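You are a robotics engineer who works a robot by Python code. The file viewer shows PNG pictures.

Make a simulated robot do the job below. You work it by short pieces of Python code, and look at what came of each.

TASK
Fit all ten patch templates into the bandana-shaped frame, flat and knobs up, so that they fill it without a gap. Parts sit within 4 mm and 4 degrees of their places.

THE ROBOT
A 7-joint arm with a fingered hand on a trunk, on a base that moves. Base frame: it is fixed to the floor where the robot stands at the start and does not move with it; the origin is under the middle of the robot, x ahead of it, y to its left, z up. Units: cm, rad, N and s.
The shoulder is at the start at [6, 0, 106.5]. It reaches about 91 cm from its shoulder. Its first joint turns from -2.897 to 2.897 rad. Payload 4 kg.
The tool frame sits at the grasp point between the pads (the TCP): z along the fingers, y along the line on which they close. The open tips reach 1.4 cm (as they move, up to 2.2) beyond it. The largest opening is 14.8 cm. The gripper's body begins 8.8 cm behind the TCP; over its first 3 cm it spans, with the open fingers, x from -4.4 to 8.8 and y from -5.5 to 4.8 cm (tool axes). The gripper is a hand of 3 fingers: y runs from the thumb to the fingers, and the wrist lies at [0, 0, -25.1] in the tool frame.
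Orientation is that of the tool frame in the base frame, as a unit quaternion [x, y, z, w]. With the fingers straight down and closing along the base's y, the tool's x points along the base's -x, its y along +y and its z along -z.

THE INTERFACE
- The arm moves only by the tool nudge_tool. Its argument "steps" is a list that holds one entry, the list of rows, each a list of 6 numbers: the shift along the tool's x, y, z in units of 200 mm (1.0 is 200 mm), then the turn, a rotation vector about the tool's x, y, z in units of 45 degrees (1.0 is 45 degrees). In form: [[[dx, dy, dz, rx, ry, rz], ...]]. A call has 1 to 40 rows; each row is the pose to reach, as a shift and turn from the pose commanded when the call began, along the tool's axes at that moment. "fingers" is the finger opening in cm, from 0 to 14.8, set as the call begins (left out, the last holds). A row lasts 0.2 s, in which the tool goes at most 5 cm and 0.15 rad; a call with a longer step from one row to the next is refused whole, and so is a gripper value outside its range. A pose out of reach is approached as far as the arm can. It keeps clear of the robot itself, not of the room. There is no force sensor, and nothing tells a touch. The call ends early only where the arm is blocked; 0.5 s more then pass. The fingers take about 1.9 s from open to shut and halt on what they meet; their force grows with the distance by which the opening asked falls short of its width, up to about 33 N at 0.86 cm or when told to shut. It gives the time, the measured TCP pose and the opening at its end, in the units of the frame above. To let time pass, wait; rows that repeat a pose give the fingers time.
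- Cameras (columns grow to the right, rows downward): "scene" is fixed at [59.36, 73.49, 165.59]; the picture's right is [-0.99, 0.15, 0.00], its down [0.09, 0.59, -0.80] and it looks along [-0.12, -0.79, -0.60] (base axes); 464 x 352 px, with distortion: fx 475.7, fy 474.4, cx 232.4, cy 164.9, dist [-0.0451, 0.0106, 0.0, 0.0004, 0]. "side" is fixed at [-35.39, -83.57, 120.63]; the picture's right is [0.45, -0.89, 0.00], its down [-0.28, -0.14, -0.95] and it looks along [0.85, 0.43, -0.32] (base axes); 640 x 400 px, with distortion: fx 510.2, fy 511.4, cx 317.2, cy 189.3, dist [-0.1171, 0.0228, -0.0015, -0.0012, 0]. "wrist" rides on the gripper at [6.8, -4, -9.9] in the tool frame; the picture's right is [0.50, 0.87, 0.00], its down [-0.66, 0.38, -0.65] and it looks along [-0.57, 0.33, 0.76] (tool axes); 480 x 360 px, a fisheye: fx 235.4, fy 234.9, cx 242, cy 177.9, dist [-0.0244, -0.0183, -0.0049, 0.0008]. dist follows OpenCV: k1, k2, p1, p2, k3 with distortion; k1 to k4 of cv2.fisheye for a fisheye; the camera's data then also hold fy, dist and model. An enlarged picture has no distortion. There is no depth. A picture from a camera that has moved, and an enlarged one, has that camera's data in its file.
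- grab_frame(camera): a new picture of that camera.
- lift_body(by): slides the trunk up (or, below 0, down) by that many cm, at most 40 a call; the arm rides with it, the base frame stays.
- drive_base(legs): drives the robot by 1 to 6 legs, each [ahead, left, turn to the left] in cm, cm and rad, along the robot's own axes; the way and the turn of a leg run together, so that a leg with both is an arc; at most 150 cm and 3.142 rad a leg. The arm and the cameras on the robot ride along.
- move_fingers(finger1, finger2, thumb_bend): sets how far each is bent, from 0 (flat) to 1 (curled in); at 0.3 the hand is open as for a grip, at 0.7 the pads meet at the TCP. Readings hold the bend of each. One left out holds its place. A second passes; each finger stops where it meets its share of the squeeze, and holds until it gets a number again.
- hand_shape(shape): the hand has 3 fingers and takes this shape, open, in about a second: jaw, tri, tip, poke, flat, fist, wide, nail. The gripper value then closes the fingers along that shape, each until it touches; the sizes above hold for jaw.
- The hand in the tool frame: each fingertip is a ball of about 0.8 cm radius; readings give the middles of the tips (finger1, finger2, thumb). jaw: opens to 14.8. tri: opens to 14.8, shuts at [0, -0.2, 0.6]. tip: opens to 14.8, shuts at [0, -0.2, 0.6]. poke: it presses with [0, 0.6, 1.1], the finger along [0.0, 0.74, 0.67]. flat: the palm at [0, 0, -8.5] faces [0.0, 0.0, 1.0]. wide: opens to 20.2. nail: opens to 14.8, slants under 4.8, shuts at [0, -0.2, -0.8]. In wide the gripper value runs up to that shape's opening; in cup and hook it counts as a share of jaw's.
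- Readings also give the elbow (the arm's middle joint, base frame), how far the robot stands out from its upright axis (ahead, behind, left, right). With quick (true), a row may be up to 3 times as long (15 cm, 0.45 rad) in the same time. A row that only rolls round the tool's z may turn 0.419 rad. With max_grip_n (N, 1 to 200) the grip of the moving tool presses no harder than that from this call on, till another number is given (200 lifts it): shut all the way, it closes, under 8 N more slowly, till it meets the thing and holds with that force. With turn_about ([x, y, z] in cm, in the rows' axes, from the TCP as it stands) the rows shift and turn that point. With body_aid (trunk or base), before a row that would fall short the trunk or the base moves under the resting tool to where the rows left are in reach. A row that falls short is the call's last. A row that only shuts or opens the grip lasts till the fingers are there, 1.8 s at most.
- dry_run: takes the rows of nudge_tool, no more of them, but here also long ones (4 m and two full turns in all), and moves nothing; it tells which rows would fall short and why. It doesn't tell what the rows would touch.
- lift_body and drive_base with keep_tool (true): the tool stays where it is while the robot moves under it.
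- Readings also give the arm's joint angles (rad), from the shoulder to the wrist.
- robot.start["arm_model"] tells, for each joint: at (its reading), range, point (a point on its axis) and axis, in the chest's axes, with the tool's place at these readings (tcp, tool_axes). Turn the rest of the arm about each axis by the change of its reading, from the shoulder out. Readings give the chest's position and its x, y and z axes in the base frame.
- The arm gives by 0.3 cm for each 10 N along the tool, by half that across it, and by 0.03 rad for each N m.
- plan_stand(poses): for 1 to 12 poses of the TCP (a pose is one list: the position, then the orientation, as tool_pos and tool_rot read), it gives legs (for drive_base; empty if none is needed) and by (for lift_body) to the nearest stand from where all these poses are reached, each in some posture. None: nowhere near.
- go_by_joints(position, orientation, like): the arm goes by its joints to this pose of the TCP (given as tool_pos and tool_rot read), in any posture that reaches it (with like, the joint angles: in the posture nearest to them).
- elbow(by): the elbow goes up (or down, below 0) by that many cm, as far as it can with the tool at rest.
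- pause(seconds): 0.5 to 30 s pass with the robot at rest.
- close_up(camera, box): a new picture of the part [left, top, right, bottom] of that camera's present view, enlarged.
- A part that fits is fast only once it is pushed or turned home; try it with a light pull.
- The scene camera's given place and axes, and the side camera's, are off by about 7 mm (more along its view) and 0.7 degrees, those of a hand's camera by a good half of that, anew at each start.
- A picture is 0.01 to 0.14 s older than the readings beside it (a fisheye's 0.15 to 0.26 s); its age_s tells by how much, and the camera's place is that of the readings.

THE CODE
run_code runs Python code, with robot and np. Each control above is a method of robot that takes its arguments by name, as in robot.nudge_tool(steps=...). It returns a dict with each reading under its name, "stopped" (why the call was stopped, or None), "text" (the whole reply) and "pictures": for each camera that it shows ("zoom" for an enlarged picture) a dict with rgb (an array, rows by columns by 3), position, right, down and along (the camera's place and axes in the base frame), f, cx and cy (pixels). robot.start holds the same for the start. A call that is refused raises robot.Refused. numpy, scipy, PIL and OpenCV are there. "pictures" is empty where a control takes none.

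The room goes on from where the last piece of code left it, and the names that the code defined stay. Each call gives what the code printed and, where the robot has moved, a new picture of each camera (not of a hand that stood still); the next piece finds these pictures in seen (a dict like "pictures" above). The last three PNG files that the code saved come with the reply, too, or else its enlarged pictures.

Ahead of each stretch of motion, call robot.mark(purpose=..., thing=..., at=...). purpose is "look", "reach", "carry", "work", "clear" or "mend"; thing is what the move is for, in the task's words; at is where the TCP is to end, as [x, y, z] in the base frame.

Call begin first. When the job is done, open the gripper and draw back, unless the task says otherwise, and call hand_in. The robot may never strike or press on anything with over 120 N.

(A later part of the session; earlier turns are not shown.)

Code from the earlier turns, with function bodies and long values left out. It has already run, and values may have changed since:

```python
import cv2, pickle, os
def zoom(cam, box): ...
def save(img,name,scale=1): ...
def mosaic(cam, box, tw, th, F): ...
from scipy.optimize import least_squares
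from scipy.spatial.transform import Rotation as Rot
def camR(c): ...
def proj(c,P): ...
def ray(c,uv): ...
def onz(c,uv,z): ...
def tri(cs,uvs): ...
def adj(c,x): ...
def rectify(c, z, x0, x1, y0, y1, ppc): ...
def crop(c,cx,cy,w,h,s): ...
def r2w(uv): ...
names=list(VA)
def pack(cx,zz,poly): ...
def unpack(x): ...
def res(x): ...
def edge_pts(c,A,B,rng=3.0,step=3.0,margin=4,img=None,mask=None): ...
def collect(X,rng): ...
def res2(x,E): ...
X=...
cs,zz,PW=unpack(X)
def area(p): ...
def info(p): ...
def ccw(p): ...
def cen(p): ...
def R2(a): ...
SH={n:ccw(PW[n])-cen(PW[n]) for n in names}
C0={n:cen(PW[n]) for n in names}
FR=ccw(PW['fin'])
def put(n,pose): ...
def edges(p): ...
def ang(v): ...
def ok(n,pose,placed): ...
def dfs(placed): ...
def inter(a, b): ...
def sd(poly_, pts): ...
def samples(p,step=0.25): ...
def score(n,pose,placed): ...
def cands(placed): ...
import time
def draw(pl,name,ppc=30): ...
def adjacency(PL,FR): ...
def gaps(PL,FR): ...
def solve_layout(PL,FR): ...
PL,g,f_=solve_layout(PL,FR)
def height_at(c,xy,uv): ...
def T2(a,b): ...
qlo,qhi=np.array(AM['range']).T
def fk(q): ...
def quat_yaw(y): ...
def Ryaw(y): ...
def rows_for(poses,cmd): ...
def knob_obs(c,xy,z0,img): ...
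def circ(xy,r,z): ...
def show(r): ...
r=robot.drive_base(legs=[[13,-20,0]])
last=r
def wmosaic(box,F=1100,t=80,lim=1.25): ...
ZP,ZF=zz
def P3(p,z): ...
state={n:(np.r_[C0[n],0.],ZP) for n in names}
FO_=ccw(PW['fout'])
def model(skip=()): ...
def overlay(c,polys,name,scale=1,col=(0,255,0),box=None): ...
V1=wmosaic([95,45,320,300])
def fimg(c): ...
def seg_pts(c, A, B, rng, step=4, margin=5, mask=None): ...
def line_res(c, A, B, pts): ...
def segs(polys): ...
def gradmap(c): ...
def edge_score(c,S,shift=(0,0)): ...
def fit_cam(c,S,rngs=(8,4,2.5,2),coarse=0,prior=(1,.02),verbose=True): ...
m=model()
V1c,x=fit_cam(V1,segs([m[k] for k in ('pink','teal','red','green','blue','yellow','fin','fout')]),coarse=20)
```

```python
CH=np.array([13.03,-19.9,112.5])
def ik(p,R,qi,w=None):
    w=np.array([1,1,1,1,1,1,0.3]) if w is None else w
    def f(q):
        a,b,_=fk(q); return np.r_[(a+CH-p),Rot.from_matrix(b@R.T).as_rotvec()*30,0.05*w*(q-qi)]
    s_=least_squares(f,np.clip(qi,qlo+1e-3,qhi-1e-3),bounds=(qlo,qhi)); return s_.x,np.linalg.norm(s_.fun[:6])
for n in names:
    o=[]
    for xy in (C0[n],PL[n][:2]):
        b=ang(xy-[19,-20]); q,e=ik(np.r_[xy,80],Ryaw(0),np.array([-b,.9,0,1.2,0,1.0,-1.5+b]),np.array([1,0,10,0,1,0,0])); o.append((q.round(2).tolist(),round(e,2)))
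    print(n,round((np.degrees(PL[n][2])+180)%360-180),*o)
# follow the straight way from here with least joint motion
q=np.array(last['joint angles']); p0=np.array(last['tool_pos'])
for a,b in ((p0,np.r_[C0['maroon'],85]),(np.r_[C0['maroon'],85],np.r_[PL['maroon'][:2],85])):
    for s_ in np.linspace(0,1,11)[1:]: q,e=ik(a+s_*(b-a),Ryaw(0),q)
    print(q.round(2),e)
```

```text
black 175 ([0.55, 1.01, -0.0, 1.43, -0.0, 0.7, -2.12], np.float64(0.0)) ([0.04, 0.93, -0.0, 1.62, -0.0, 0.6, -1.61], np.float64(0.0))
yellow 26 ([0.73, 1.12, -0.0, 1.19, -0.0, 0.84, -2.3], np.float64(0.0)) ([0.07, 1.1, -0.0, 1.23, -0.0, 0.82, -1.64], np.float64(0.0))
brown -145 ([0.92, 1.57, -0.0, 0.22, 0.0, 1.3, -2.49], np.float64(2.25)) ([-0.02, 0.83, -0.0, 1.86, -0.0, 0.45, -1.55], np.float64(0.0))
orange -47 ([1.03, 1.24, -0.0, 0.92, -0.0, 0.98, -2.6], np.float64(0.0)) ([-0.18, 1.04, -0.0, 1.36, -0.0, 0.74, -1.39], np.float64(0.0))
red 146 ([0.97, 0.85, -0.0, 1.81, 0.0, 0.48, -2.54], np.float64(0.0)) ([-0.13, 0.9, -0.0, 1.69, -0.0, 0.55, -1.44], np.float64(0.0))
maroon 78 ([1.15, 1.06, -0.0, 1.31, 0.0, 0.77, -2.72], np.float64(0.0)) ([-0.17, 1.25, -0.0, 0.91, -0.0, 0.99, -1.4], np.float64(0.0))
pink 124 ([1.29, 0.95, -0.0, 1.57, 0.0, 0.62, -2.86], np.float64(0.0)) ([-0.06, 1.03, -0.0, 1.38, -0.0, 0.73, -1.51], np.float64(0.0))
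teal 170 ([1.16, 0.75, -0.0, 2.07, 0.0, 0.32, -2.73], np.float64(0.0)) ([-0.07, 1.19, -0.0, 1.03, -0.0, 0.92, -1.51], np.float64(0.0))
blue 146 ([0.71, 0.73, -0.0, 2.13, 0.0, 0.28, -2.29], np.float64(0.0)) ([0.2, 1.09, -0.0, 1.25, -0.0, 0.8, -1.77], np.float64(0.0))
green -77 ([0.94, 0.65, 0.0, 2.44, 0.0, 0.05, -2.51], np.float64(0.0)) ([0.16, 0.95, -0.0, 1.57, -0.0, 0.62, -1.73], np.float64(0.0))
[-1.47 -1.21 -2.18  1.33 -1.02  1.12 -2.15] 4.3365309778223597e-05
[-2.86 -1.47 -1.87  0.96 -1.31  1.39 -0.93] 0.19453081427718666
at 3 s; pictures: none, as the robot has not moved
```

```python
qa=np.array(last['joint angles'])
for yaw in (-1.2,-0.6):
    qb,e=ik(np.r_[C0['maroon'],85],Ryaw(yaw),np.array([1.15,1,0,1.3,0,.8,-2.7-yaw]),np.array([1,0,10,0,1,0,0]))
    print(qb.round(2))
    for s_ in np.linspace(0,1,6):
        a,b,p=fk(qa+s_*(qb-qa)); print('  ',(a+CH).round(1),b[:,2].round(2),(p[3]+CH).round(0))
cmd=(np.array(last['tool_pos']),Ryaw(0))
for yaw in (0,-0.6,-1.2):
    r=robot.dry_run(steps=[rows_for([(np.r_[C0['maroon'],85],Ryaw(yaw)),(np.r_[C0['maroon'],80],Ryaw(yaw)),(np.r_[PL['maroon'][:2],85],Ryaw(yaw+1.36)),(np.r_[PL['maroon'][:2],80],Ryaw(yaw+1.36))],cmd)]); print(yaw,r['text'])
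```

```text
[ 1.15  0.96  0.    1.33 -0.    0.85 -1.52]
   [ 21.  -49.5 109.1] [-0.  0. -1.] [  4. -23. 143.]
   [ 24.1 -55.4 114.9] [-0.12 -0.2  -0.97] [ 13. -22. 146.]
   [ 29.7 -61.  115.2] [-0.21 -0.29 -0.93] [ 23. -24. 146.]
   [ 35.4 -66.3 108.9] [-0.23 -0.27 -0.93] [ 30. -31. 143.]
   [ 39.5 -70.1  97.6] [-0.17 -0.16 -0.97] [ 33. -39. 137.]
   [ 42.1 -71.3  85. ] [ 0. -0. -1.] [ 31. -47. 129.]
[ 1.15  0.96  0.    1.33 -0.    0.85 -2.12]
   [ 21.  -49.5 109.1] [-0.  0. -1.] [  4. -23. 143.]
   [ 24.1 -55.4 114.9] [-0.12 -0.2  -0.97] [ 13. -22. 146.]
   [ 29.7 -61.  115.2] [-0.21 -0.29 -0.93] [ 23. -24. 146.]
   [ 35.4 -66.3 108.9] [-0.23 -0.27 -0.93] [ 30. -31. 143.]
   [ 39.5 -70.1  97.6] [-0.17 -0.16 -0.97] [ 33. -39. 137.]
   [ 42.1 -71.3  85. ] [ 0.  0. -1.] [ 31. -47. 129.]
0 every row is in reach
fingertips at the last pose, as now bent (base frame): [[74.8, -15.3, 79.4], [77.7, -1.4, 79.4], [88.3, -10.9, 79.4]]
-0.6 every row is in reach
fingertips at the last pose, as now bent (base frame): [[72.3, -11.1, 79.4], [82.6, -1.3, 79.4], [85.9, -15.1, 79.4]]
-1.2 every row is in reach
fingertips at the last pose, as now bent (base frame): [[72.6, -6.3, 79.4], [86.6, -4.0, 79.4], [81.6, -17.3, 79.4]]
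at 3 s; pictures: scene, wrist, side
```

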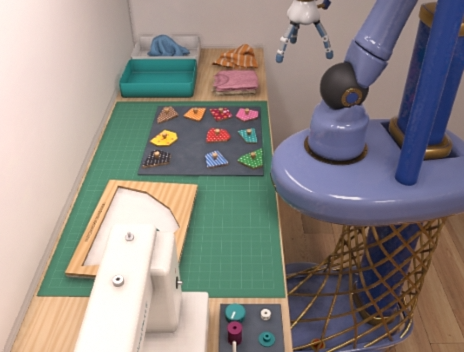

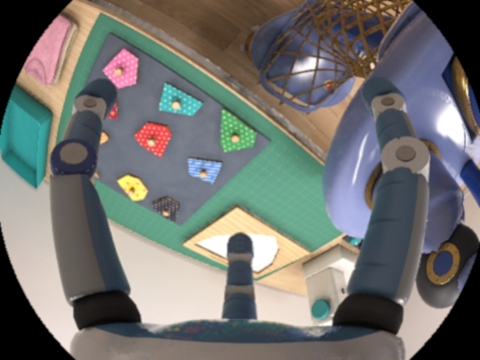

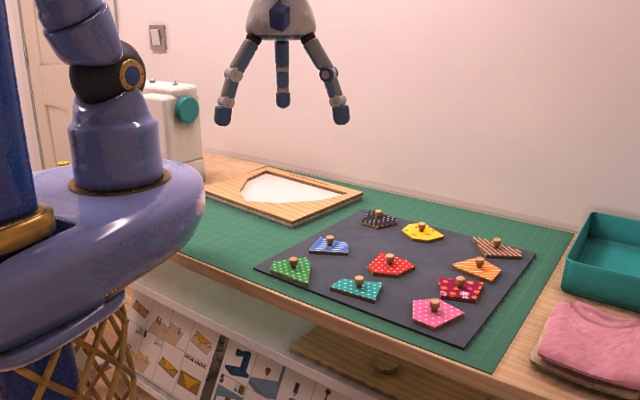

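```python
OFF=np.array([-0.35,0.15,-0.15])   # robot frame minus my model frame, first guess
tgt=np.r_[C0['maroon'],93]+OFF; yaw=-0.6
robot.mark(purpose='reach',thing='maroon floral patch template',at=[*(C0['maroon']+OFF[:2]),80.0])
r=robot.go_by_joints(position=tgt.tolist(),orientation=quat_yaw(yaw),like=[1.15,0.9,0,1.3,0,0.93,-2.12]); show(r); last=r
cmd=(tgt.copy(),Ryaw(yaw)); print(tgt,np.round(quat_yaw(yaw),4))
```

```text
t: 6.0
tool_pos: [41.77, -71.11, 92.79]
tool_rot: [0.296, 0.955, 0.001, 0.001]
width: 14.78
bend: [0.3, 0.3, 0.3]
fingertips: [[7.12, 4.09, 0.65], [-7.06, 4.11, 0.52], [0.05, -8.26, 0.6]]
joint angles: [1.152, 0.822, -0.003, 1.335, 0.005, 0.984, -2.126]
elbow: [30.11, -44.61, 133.06]
trunk travel left (down, up): [-56.0, 3.0]
robot x, y, heading: [13.28, -19.67, 0.002]
chest position: [13.1, -19.78, 112.49]
[ 41.7198641  -71.19530753  92.85      ] [0.2955 0.9553 0.     0.    ]
at 6 s; pictures: scene, wrist, side
```

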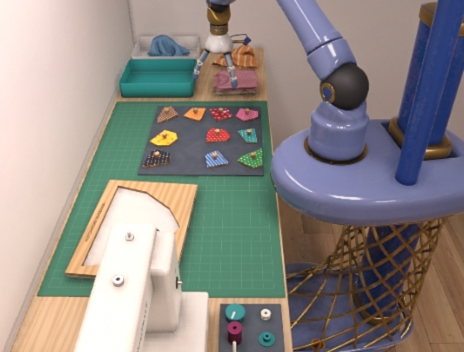

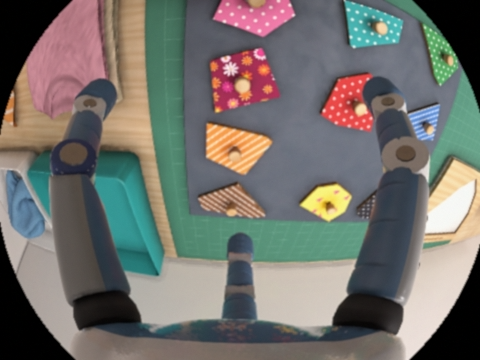

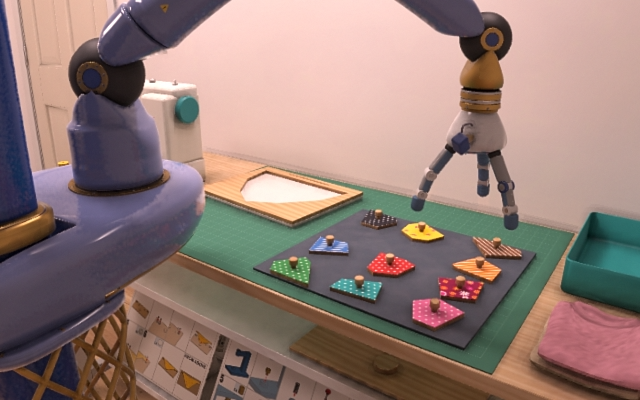

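```python
V2=wmosaic([175,0,400,230]); V2['read']=last
m=model()
V2c,x=fit_cam(V2,segs([m[k] for k in ('pink','teal','red','maroon','orange','yellow','brown')]),coarse=40)
_=overlay(V2c,model().values(),'a.png',0.8)
def fz(cam,box):
    return adj(zoom(cam,box),X[:6] if cam=='scene' else X[6:12])
h1=fz('side',[400,165,530,245]); h2=fz('scene',[180,40,260,100])
def tips_of(r):
    return np.array(r['tool_pos'])+np.array(r['fingertips'])@Rot.from_quat(r['tool_rot']).as_matrix().T
def draw_tips(c,tips,s):
    im=cv2.resize(c['rgb'],None,fx=s,fy=s,interpolation=cv2.INTER_CUBIC)
    for t in tips:
        q=(proj(c,t)[0]+.5)*s-.5; rr=0.8*c['f']*s/np.linalg.norm(t-c['position'])
        cv2.circle(im,tuple((q*16).astype(int).tolist()),int(rr*16),(0,255,0),1,cv2.LINE_AA,4)
    return im
save(draw_tips(h1,tips_of(last)-OFF,2),'b.png'); save(draw_tips(h2,tips_of(last)-OFF,2),'c.png')
```

```text
shift [ 10 -18]
cam corr [ 0.62  -0.265  0.432] [ 0.025  0.371 -0.128] n 1698 med px 0.29
at 6 s; pictures: a.png, b.png, c.png
```

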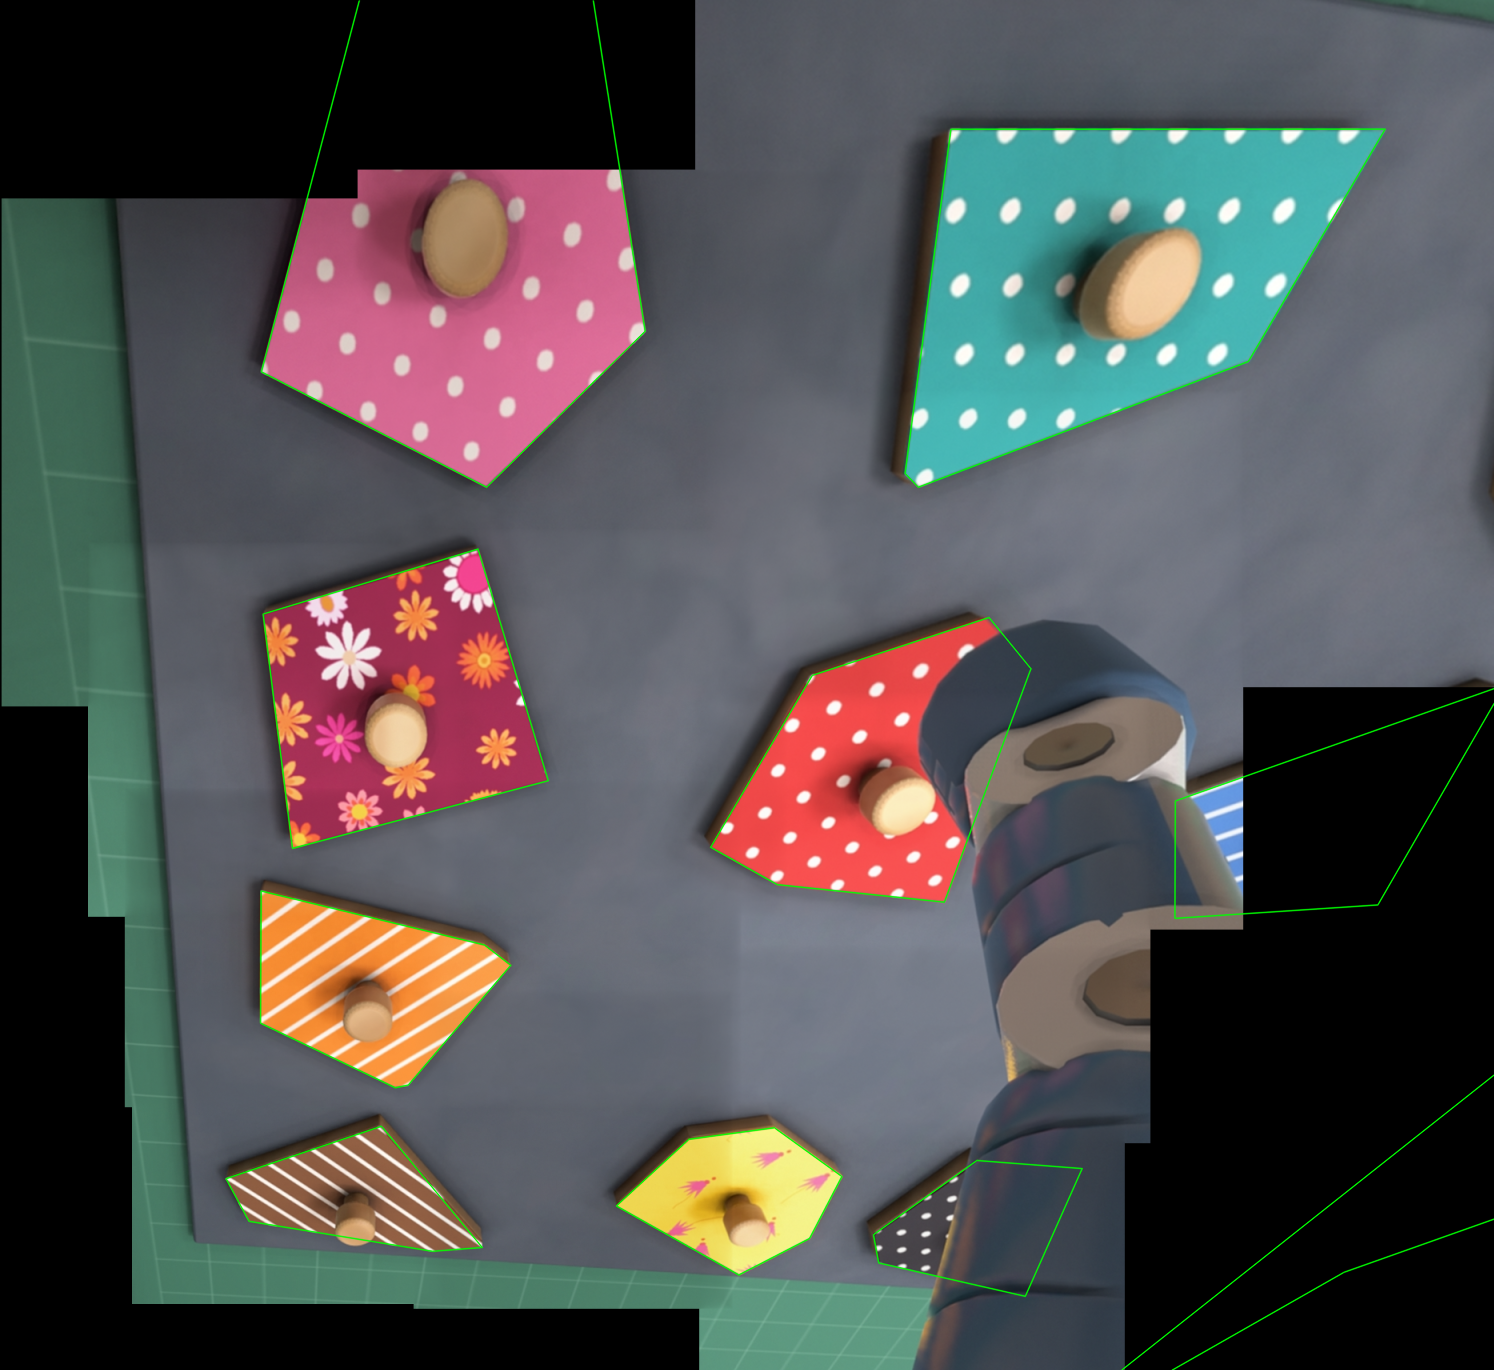

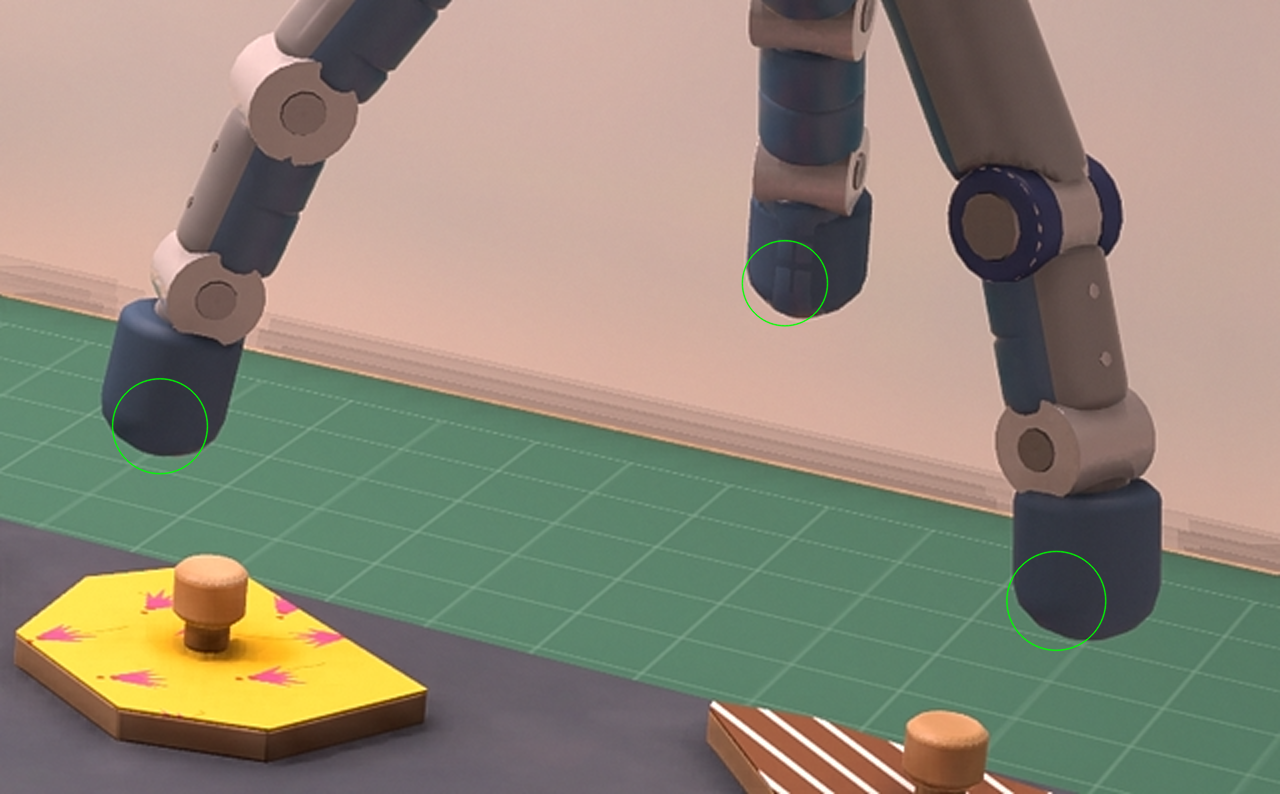

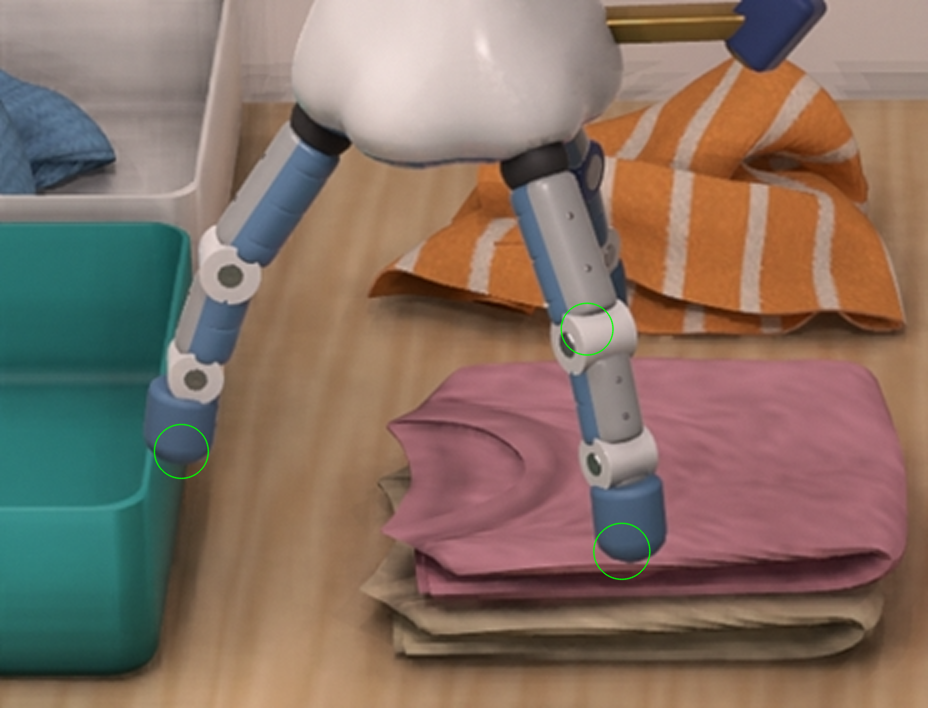

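```python
def sstep(t): t=np.clip(t,0,1); return t*t*(3-2*t)
LOG=[]
def yaw_of(R): return ang(-R[:2,0])
cyaw=yaw; cpos=tgt.copy()
def go(path,**kw):
    # path: list of (position, yaw), absolute, in the robot's frame
    global cpos,cyaw,last
    rows=rows_for([(p,Ryaw(y)) for p,y in path],(cpos,Ryaw(cyaw)))
    for r_,(p,y) in zip(rows,path): r_[3:]=[0.,0.,float(-(y-cyaw)/(np.pi/4))]
    r=robot.nudge_tool(steps=[rows],**kw)
    cpos=np.array(path[-1][0],float); cyaw=path[-1][1]; last=r; LOG.append((cpos.copy(),cyaw,r))
    Rm=Rot.from_quat(r['tool_rot']).as_matrix()
    print('t',r['t'],'rows',len(rows),'pos',r['tool_pos'],'err',(np.array(r['tool_pos'])-cpos).round(2),'rot err deg',np.degrees(Rot.from_matrix(Rm@Ryaw(cyaw).T).as_rotvec()).round(2),'w',r['width'],'q',r['joint angles'],'trunk',r['trunk travel left (down, up)'],'STOPPED '+str(r['stopped']) if r['stopped'] else '')
    return r
def line(p1,y1,n,p0=None,y0=None):
    p0=cpos if p0 is None else p0; y0=cyaw if y0 is None else y0
    return [(p0+sstep(k/n)*(np.array(p1)-p0),y0+sstep(k/n)*(y1-y0)) for k in range(1,n+1)]
WB=np.array([0.35,-0.5,0.38])
hov=np.r_[C0['maroon'],83.0]-WB
r=go(line(hov,cyaw,8),fingers=4.0); print(r['fingertips'],r['bend'])
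```

```text
t 8.0 rows 8 pos [41.68, -70.84, 82.59] err [-0.04  0.01 -0.03] rot err deg [-0.03 -0.11 -0.06] w 4.51 q [1.154, 0.995, 0.003, 1.356, -0.002, 0.792, -2.121] trunk [-56.0, 3.0] 
[[2.61, 1.6, 0.64], [-2.61, 1.56, 0.68], [0.04, -3.47, 0.6]] [0.58, 0.58, 0.57]
at 8 s; pictures: scene, wrist, side
```

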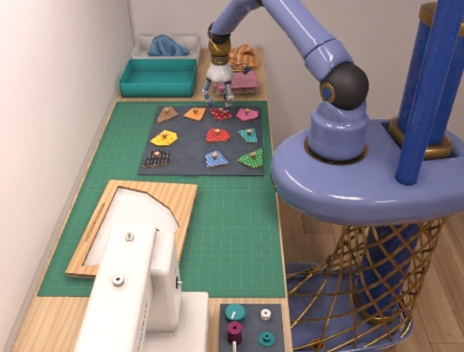

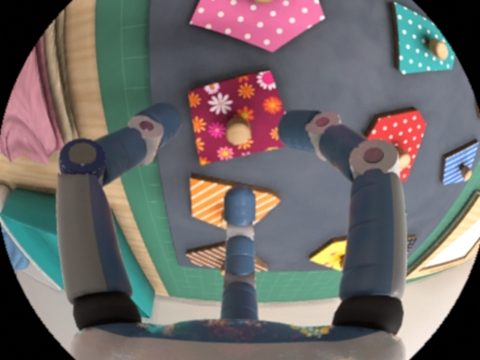

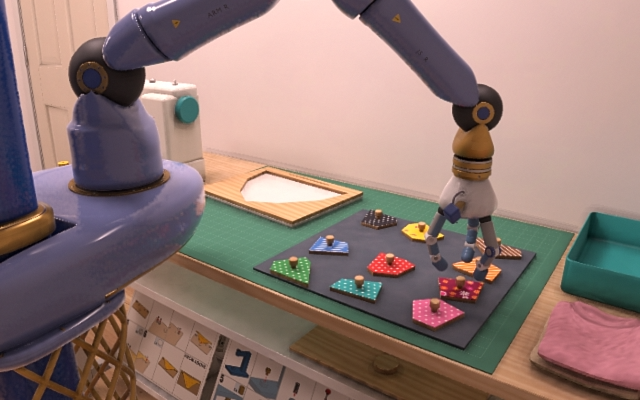

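```python
V3=wmosaic([165,0,330,235]); V3['read']=last
m=model()
V3c,x=fit_cam(adj(V3,np.r_[0.62,-.265,.43,0,0.0065,-.002]),segs([m[k] for k in ('pink','maroon','orange')]),coarse=20)
print((V3c['position']-V3['position']).round(3))
_=overlay(V3c,model().values(),'a.png',0.8)
h1=fz('side',[410,232,516,305]); h2=fz('scene',[183,72,260,130])
save(draw_tips(h1,tips_of(last)+WB,2),'b.png'); save(draw_tips(h2,tips_of(last)+WB,2),'c.png')
r=robot.grab_frame(camera='wrist'); print(r['text'])
```

```text
shift [ 0 -2]
cam corr [ 0.062 -0.068 -0.097] [ 0.094 -0.113 -0.095] n 909 med px 0.2
[ 0.682 -0.333  0.333]
taken
at 8 s; pictures: a.png, b.png, c.png
```

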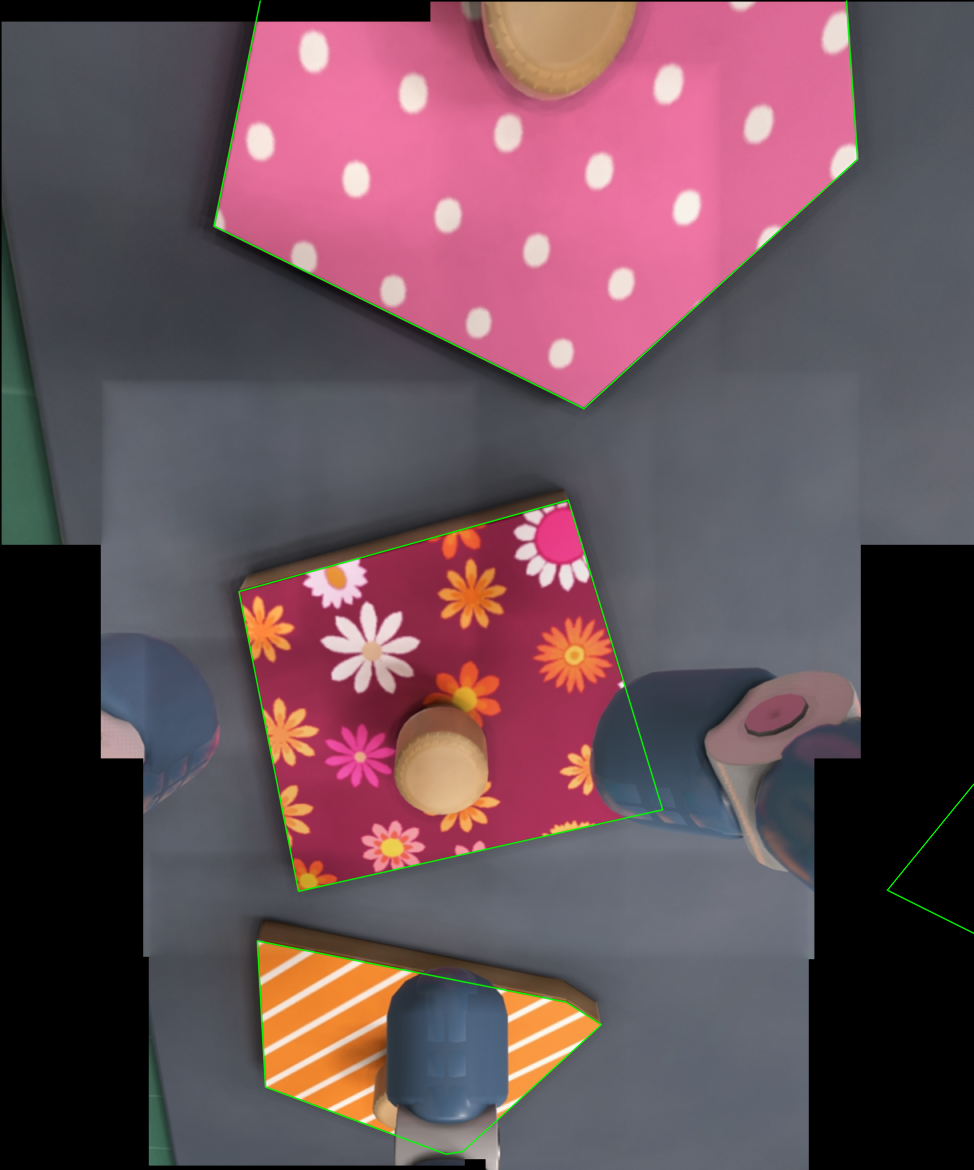

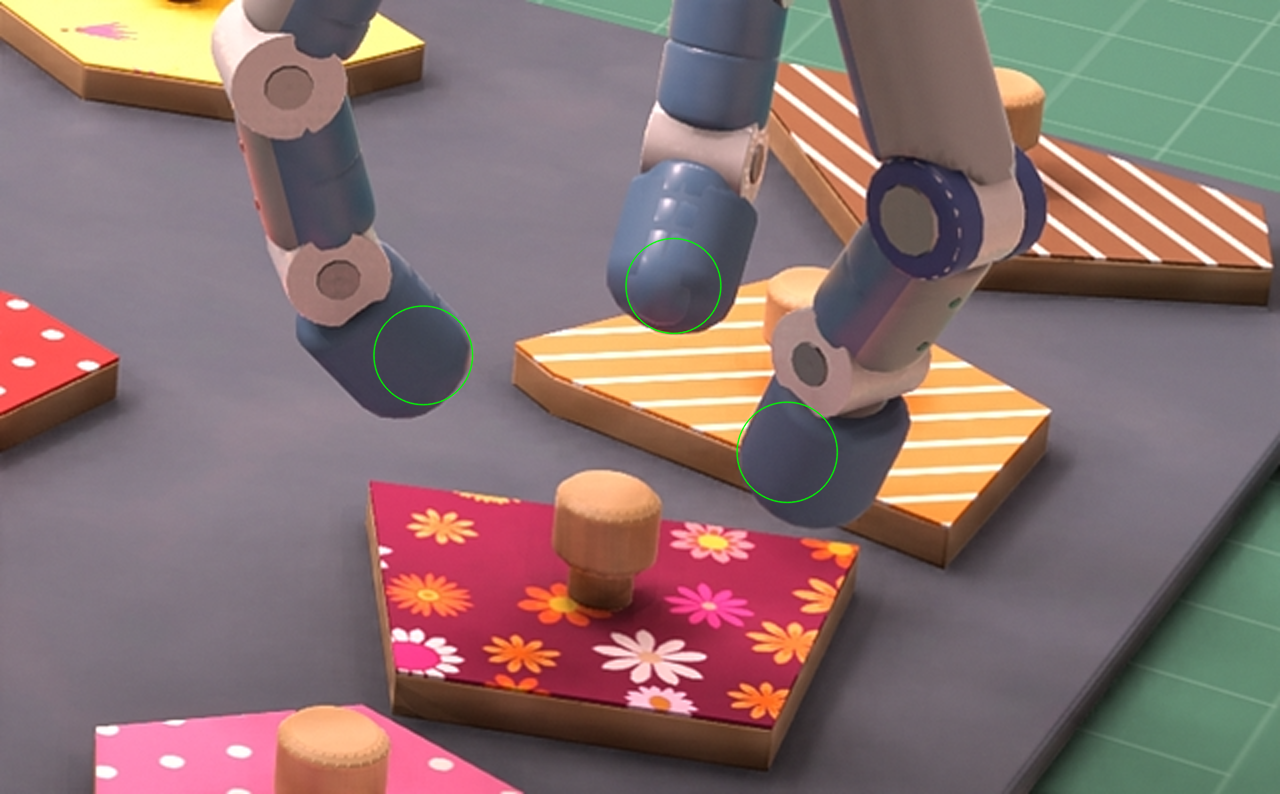

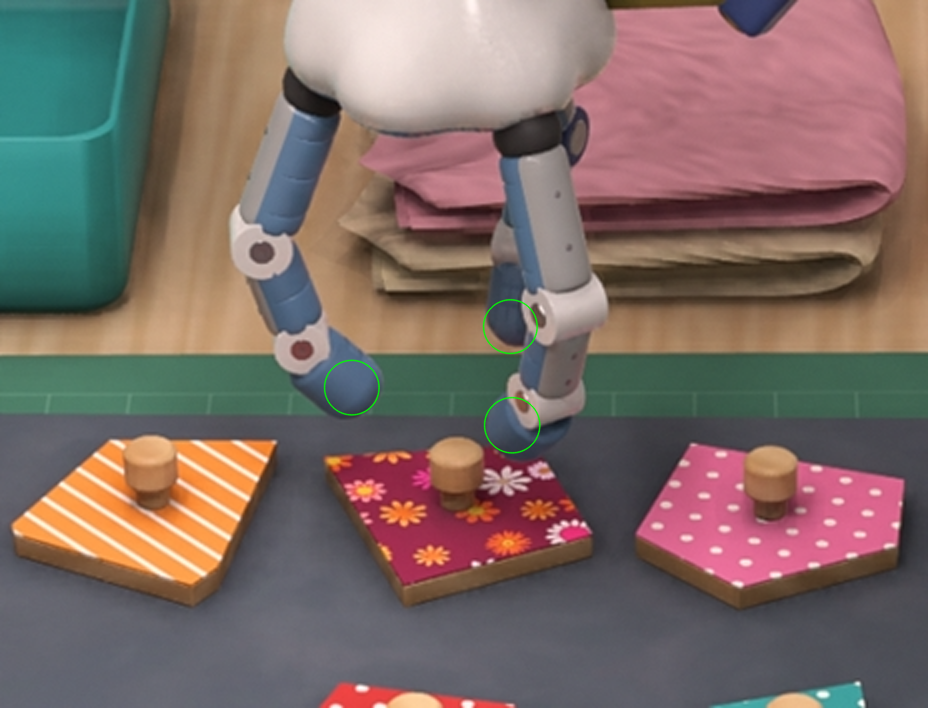

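```python
GZ=2.0
r=go(line(np.r_[C0['maroon'],ZP+GZ]-WB,cyaw,4)); print(r['fingertips'])
r=go([(cpos,cyaw)],fingers=0,max_grip_n=12); print(r['fingertips'],r['bend'])
h1=fz('side',[410,240,516,306]); save(draw_tips(h1,tips_of(last)+WB,2),'b.png')
V4=wmosaic([150,70,335,240]); V4['read']=last
V4c=adj(V4,np.r_[0.68,-.33,.33,0.002,0.0045,-.004])
_=overlay(V4c,model().values(),'a.png')
```

```text
t 9.1 rows 4 pos [41.72, -70.75, 79.74] err [ 0.    0.1  -0.01] rot err deg [-0.03 -0.11 -0.06] w 4.1 q [1.155, 1.054, 0.005, 1.337, -0.005, 0.75, -2.119] trunk [-56.0, 3.0] 
[[2.44, 1.48, 0.55], [-2.45, 1.34, 0.63], [-0.03, -2.82, 0.48]]
t 10.8 rows 1 pos [41.72, -70.73, 79.74] err [ 0.    0.12 -0.01] rot err deg [-0.03 -0.11 -0.06] w 1.29 q [1.155, 1.052, 0.005, 1.339, -0.005, 0.75, -2.119] trunk [-56.0, 3.0] 
[[1.06, 0.67, 0.54], [-1.06, 0.66, 0.51], [0.05, -1.54, 0.58]] [0.68, 0.68, 0.66]
at 11 s; pictures: scene, wrist, side, b.png, a.png
```

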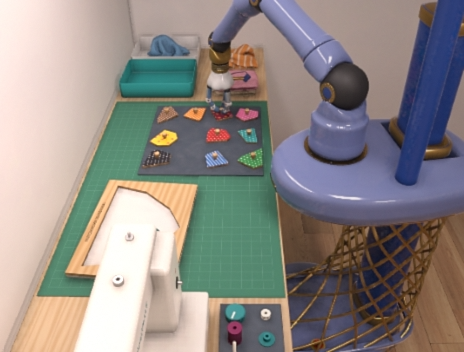

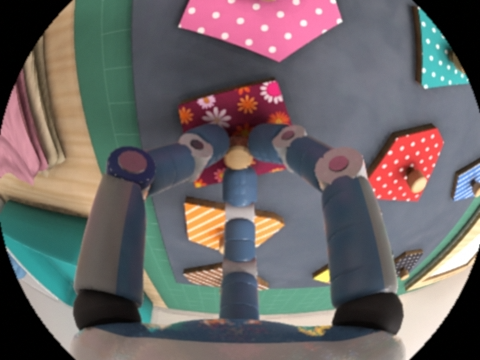

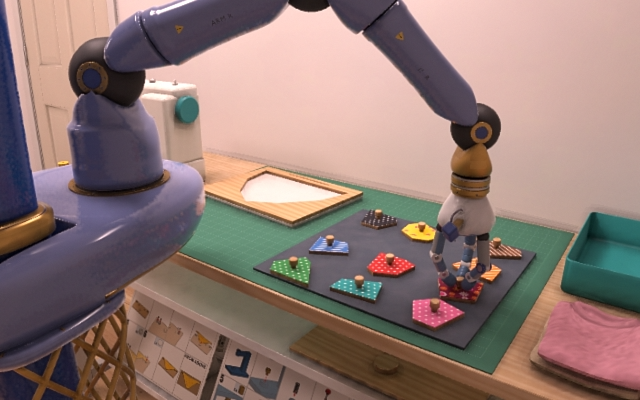

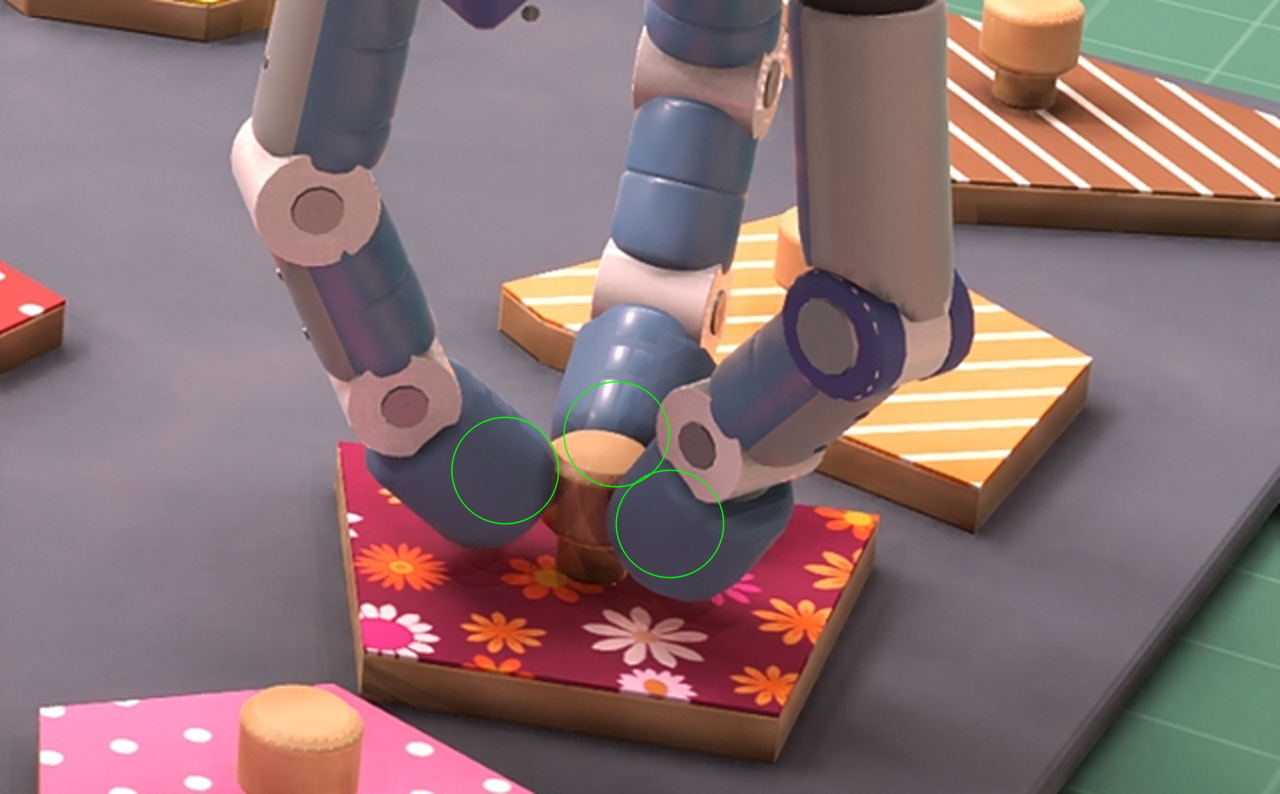

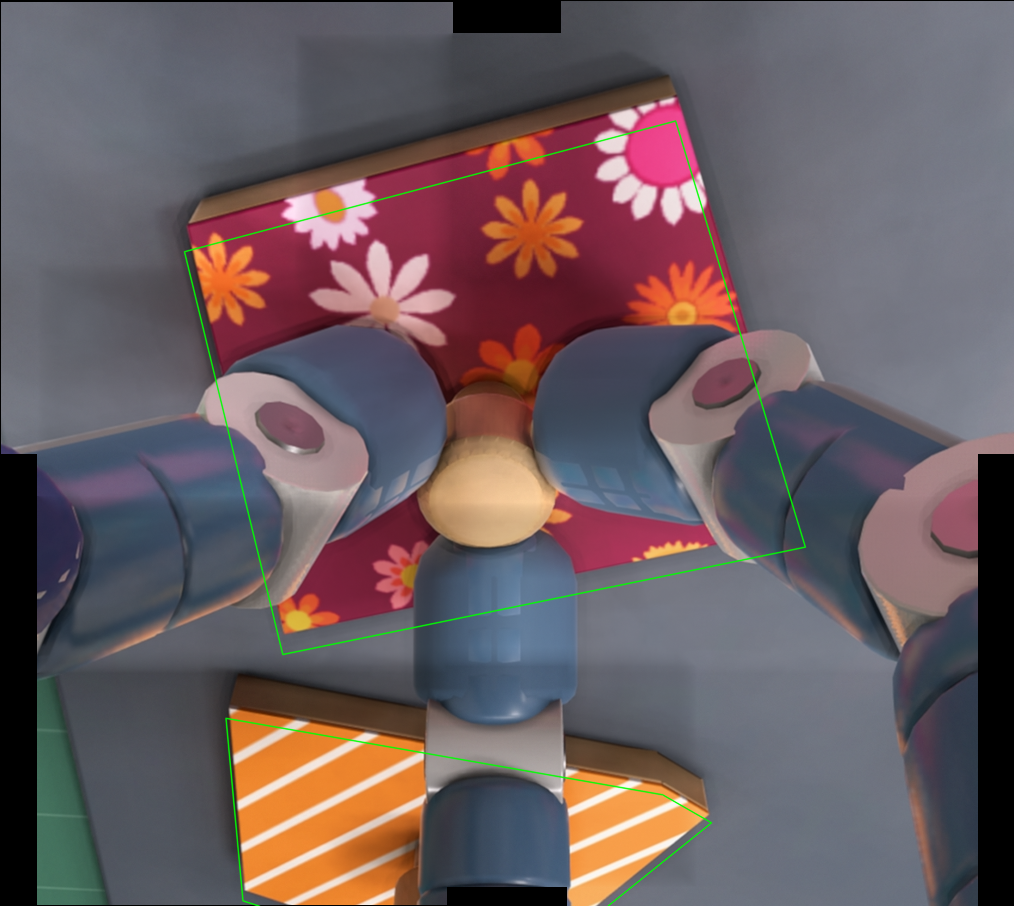

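```python
fe=seen['wrist']; KF=np.array([[235.4,0,242],[0,234.9,177.9],[0,0,1]]); DF=np.array([-0.0244,-0.0183,-0.0049,0.0008])
def to_fish(xy): return cv2.fisheye.distortPoints(np.asarray(xy,float).reshape(-1,1,2),KF,DF).reshape(-1,2)
S_=4
FM=np.zeros((360*S_,480*S_),np.uint8)
def nrm(c,pts): return (np.array(pts,float)-[c['cx'],c['cy']])/c['f']
inner=[(0,435),(190,405),(212,365),(300,326),(380,314),(432,340),(452,372),(532,372),(550,336),(620,314),(740,318),(795,322),(830,372),(960,428),(1014,425),(1014,905),(910,905),(885,665),(778,575),(722,558),(700,532),(568,512),(586,580),(586,700),(576,708),(576,905),(414,905),(416,712),(406,700),(406,580),(420,530),(414,505),(345,548),(295,610),(242,618),(40,696),(0,706)]
cv2.fillPoly(FM,[((to_fish(nrm(V4,inner))+.5)*S_).astype(np.int32)],1)
for P in ([(104,160),(112,146),(135,144),(156,152),(160,190),(147,205),(145,300),(146,322),(72,330),(72,295),(82,240),(100,180)],
          [(312,160),(335,144),(358,146),(368,165),(366,182),(384,225),(396,285),(406,300),(404,330),(328,322),(334,295),(327,240),(320,195)],
          [(222,215),(258,215),(260,325),(219,325)],[(0,360),(70,325),(240,315),(410,325),(480,360)]):
    cv2.fillPoly(FM,[((np.array(P)+.5)*S_).astype(np.int32)],1)
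FM=cv2.dilate(FM,np.ones((9,9),np.uint8))
im=cv2.resize(fe['rgb'],None,fx=S_,fy=S_,interpolation=cv2.INTER_CUBIC); cn,_=cv2.findContours(FM,cv2.RETR_LIST,cv2.CHAIN_APPROX_NONE); cv2.drawContours(im,cn,-1,(0,255,0),1); save(im[300:,200:1700],'a.png')
def add_mask(c):
    H,W=c['rgb'].shape[:2]; u,v=np.meshgrid(np.arange(0,W,2),np.arange(0,H,2))
    q=(to_fish(nrm(c,np.c_[u.ravel(),v.ravel()]))+.5)*S_
    mk=FM[q[:,1].astype(int).clip(0,FM.shape[0]-1),q[:,0].astype(int).clip(0,FM.shape[1]-1)].reshape(u.shape)
    c['mask']=cv2.resize(mk,(W,H),interpolation=cv2.INTER_NEAREST)>0
    return c
def body(n,x):
    # x: centre of the top (3), yaw, tilt about x, tilt about y
    R=Rot.from_rotvec([x[4],x[5],0]).as_matrix()@Rot.from_euler('z',x[3]).as_matrix()
    return P3(SH[n],0)@R.T+x[:3]
def fit_piece(cams,n,x0,sg=(1,1,.3,.1,.03,.03),rngs=(10,5,3,2),coarse=0,masks=None,verbose=True):
    sg=np.array(sg,float); x0=np.array(x0,float); x=x0.copy()
    if coarse:
        c=cams[0]; best=(-1,)
        sh=np.array([(a,b) for a in range(-coarse,coarse+1,2) for b in range(-coarse,coarse+1,2)])
        for dy in np.radians([-4,-3,-2,-1,0,1,2,3,4]):
            xx=x0+[0,0,0,dy,0,0]; sc=edge_score(c,segs([body(n,xx)]),sh)
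            if sc.max()>best[0]: best=(sc.max(),xx,sh[sc.argmax()])
        x=best[1]; x[:3]=onz(c,proj(c,x[:3])+best[2],x[2])[0]
    for rng in rngs:
        E=[(c,i,seg_pts(c,A,B,rng*(1 if c['f']<2000 else 0.6),step=3,mask=None if masks is None else masks[k])) for k,c in enumerate(cams) for i,(A,B) in enumerate(segs([body(n,x)]))]; E=[e for e in E if len(e[2])]
        sc_=max(0.6,rng/4)
        def f(x):
            S=segs([body(n,x)]); return np.concatenate([(x-x0)/sg*3]+[line_res(c,*S[i],pts)/sc_ for c,i,pts in E])
        s_=least_squares(f,x,loss=lambda z:(lambda w:np.array([np.where(w,z,np.log1p(z)),np.where(w,1,1/(1+z)),np.where(w,0,-1/(1+z)**2)]))(np.arange(len(z))<6),x_scale=sg); x=s_.x
    if verbose:
        S=segs([body(n,x)])
        print(n,'xyz',x[:3].round(3),'yaw',np.degrees(x[3]).round(2),'tilt',np.degrees(x[4:]).round(2),[(i,len(pts),float(np.median(line_res(c,*S[i],pts)).round(1))) for c,i,pts in E])
    return x
V4=add_mask(wmosaic([150,0,335,260])); V4['read']=last
m=model()
V4c,x=fit_cam(adj(V4,np.r_[0.68,-.33,.33,0.002,0.0045,-.004]),segs([m[k] for k in ('pink','orange')]),coarse=20,prior=(.3,.003))
print((V4c['position']-V4['position']).round(3))
xh=fit_piece([V4c],'maroon',np.r_[C0['maroon'],ZP,0,0,0],coarse=30)
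xh2=fit_piece([h1],'maroon',xh,sg=(1,1,.01,.1,.001,.001))
xh3=fit_piece([V4c,h1],'maroon',xh)
_=overlay(V4c,list(model(['maroon']).values())+[body('maroon',xh)],'b.png')
```

```text
shift [  2 -10]
cam corr [-0.021  0.01  -0.023] [-0.265 -0.535  0.203] n 319 med px 0.17
[ 0.659 -0.32   0.307]
maroon xyz [ 41.962 -71.339  77.961] yaw -0.04 tilt [-0.35 -0.67] [(0, 143, -0.1), (1, 45, 0.0), (2, 76, -0.0), (3, 71, 0.0)]
maroon xyz [ 42.123 -71.297  77.961] yaw -0.78 tilt [-0.33 -0.65] [(0, 48, -0.2), (1, 33, 0.0), (2, 29, -0.2), (3, 31, 0.1)]
maroon xyz [ 41.971 -71.336  77.967] yaw -0.07 tilt [-0.39 -0.33] [(0, 167, 1.7), (1, 45, -0.2), (2, 76, -0.1), (3, 72, -0.1), (0, 35, -0.6), (1, 18, -0.8), (2, 18, 0.2), (3, 32, -0.3)]
at 11 s; pictures: a.png, b.png
```

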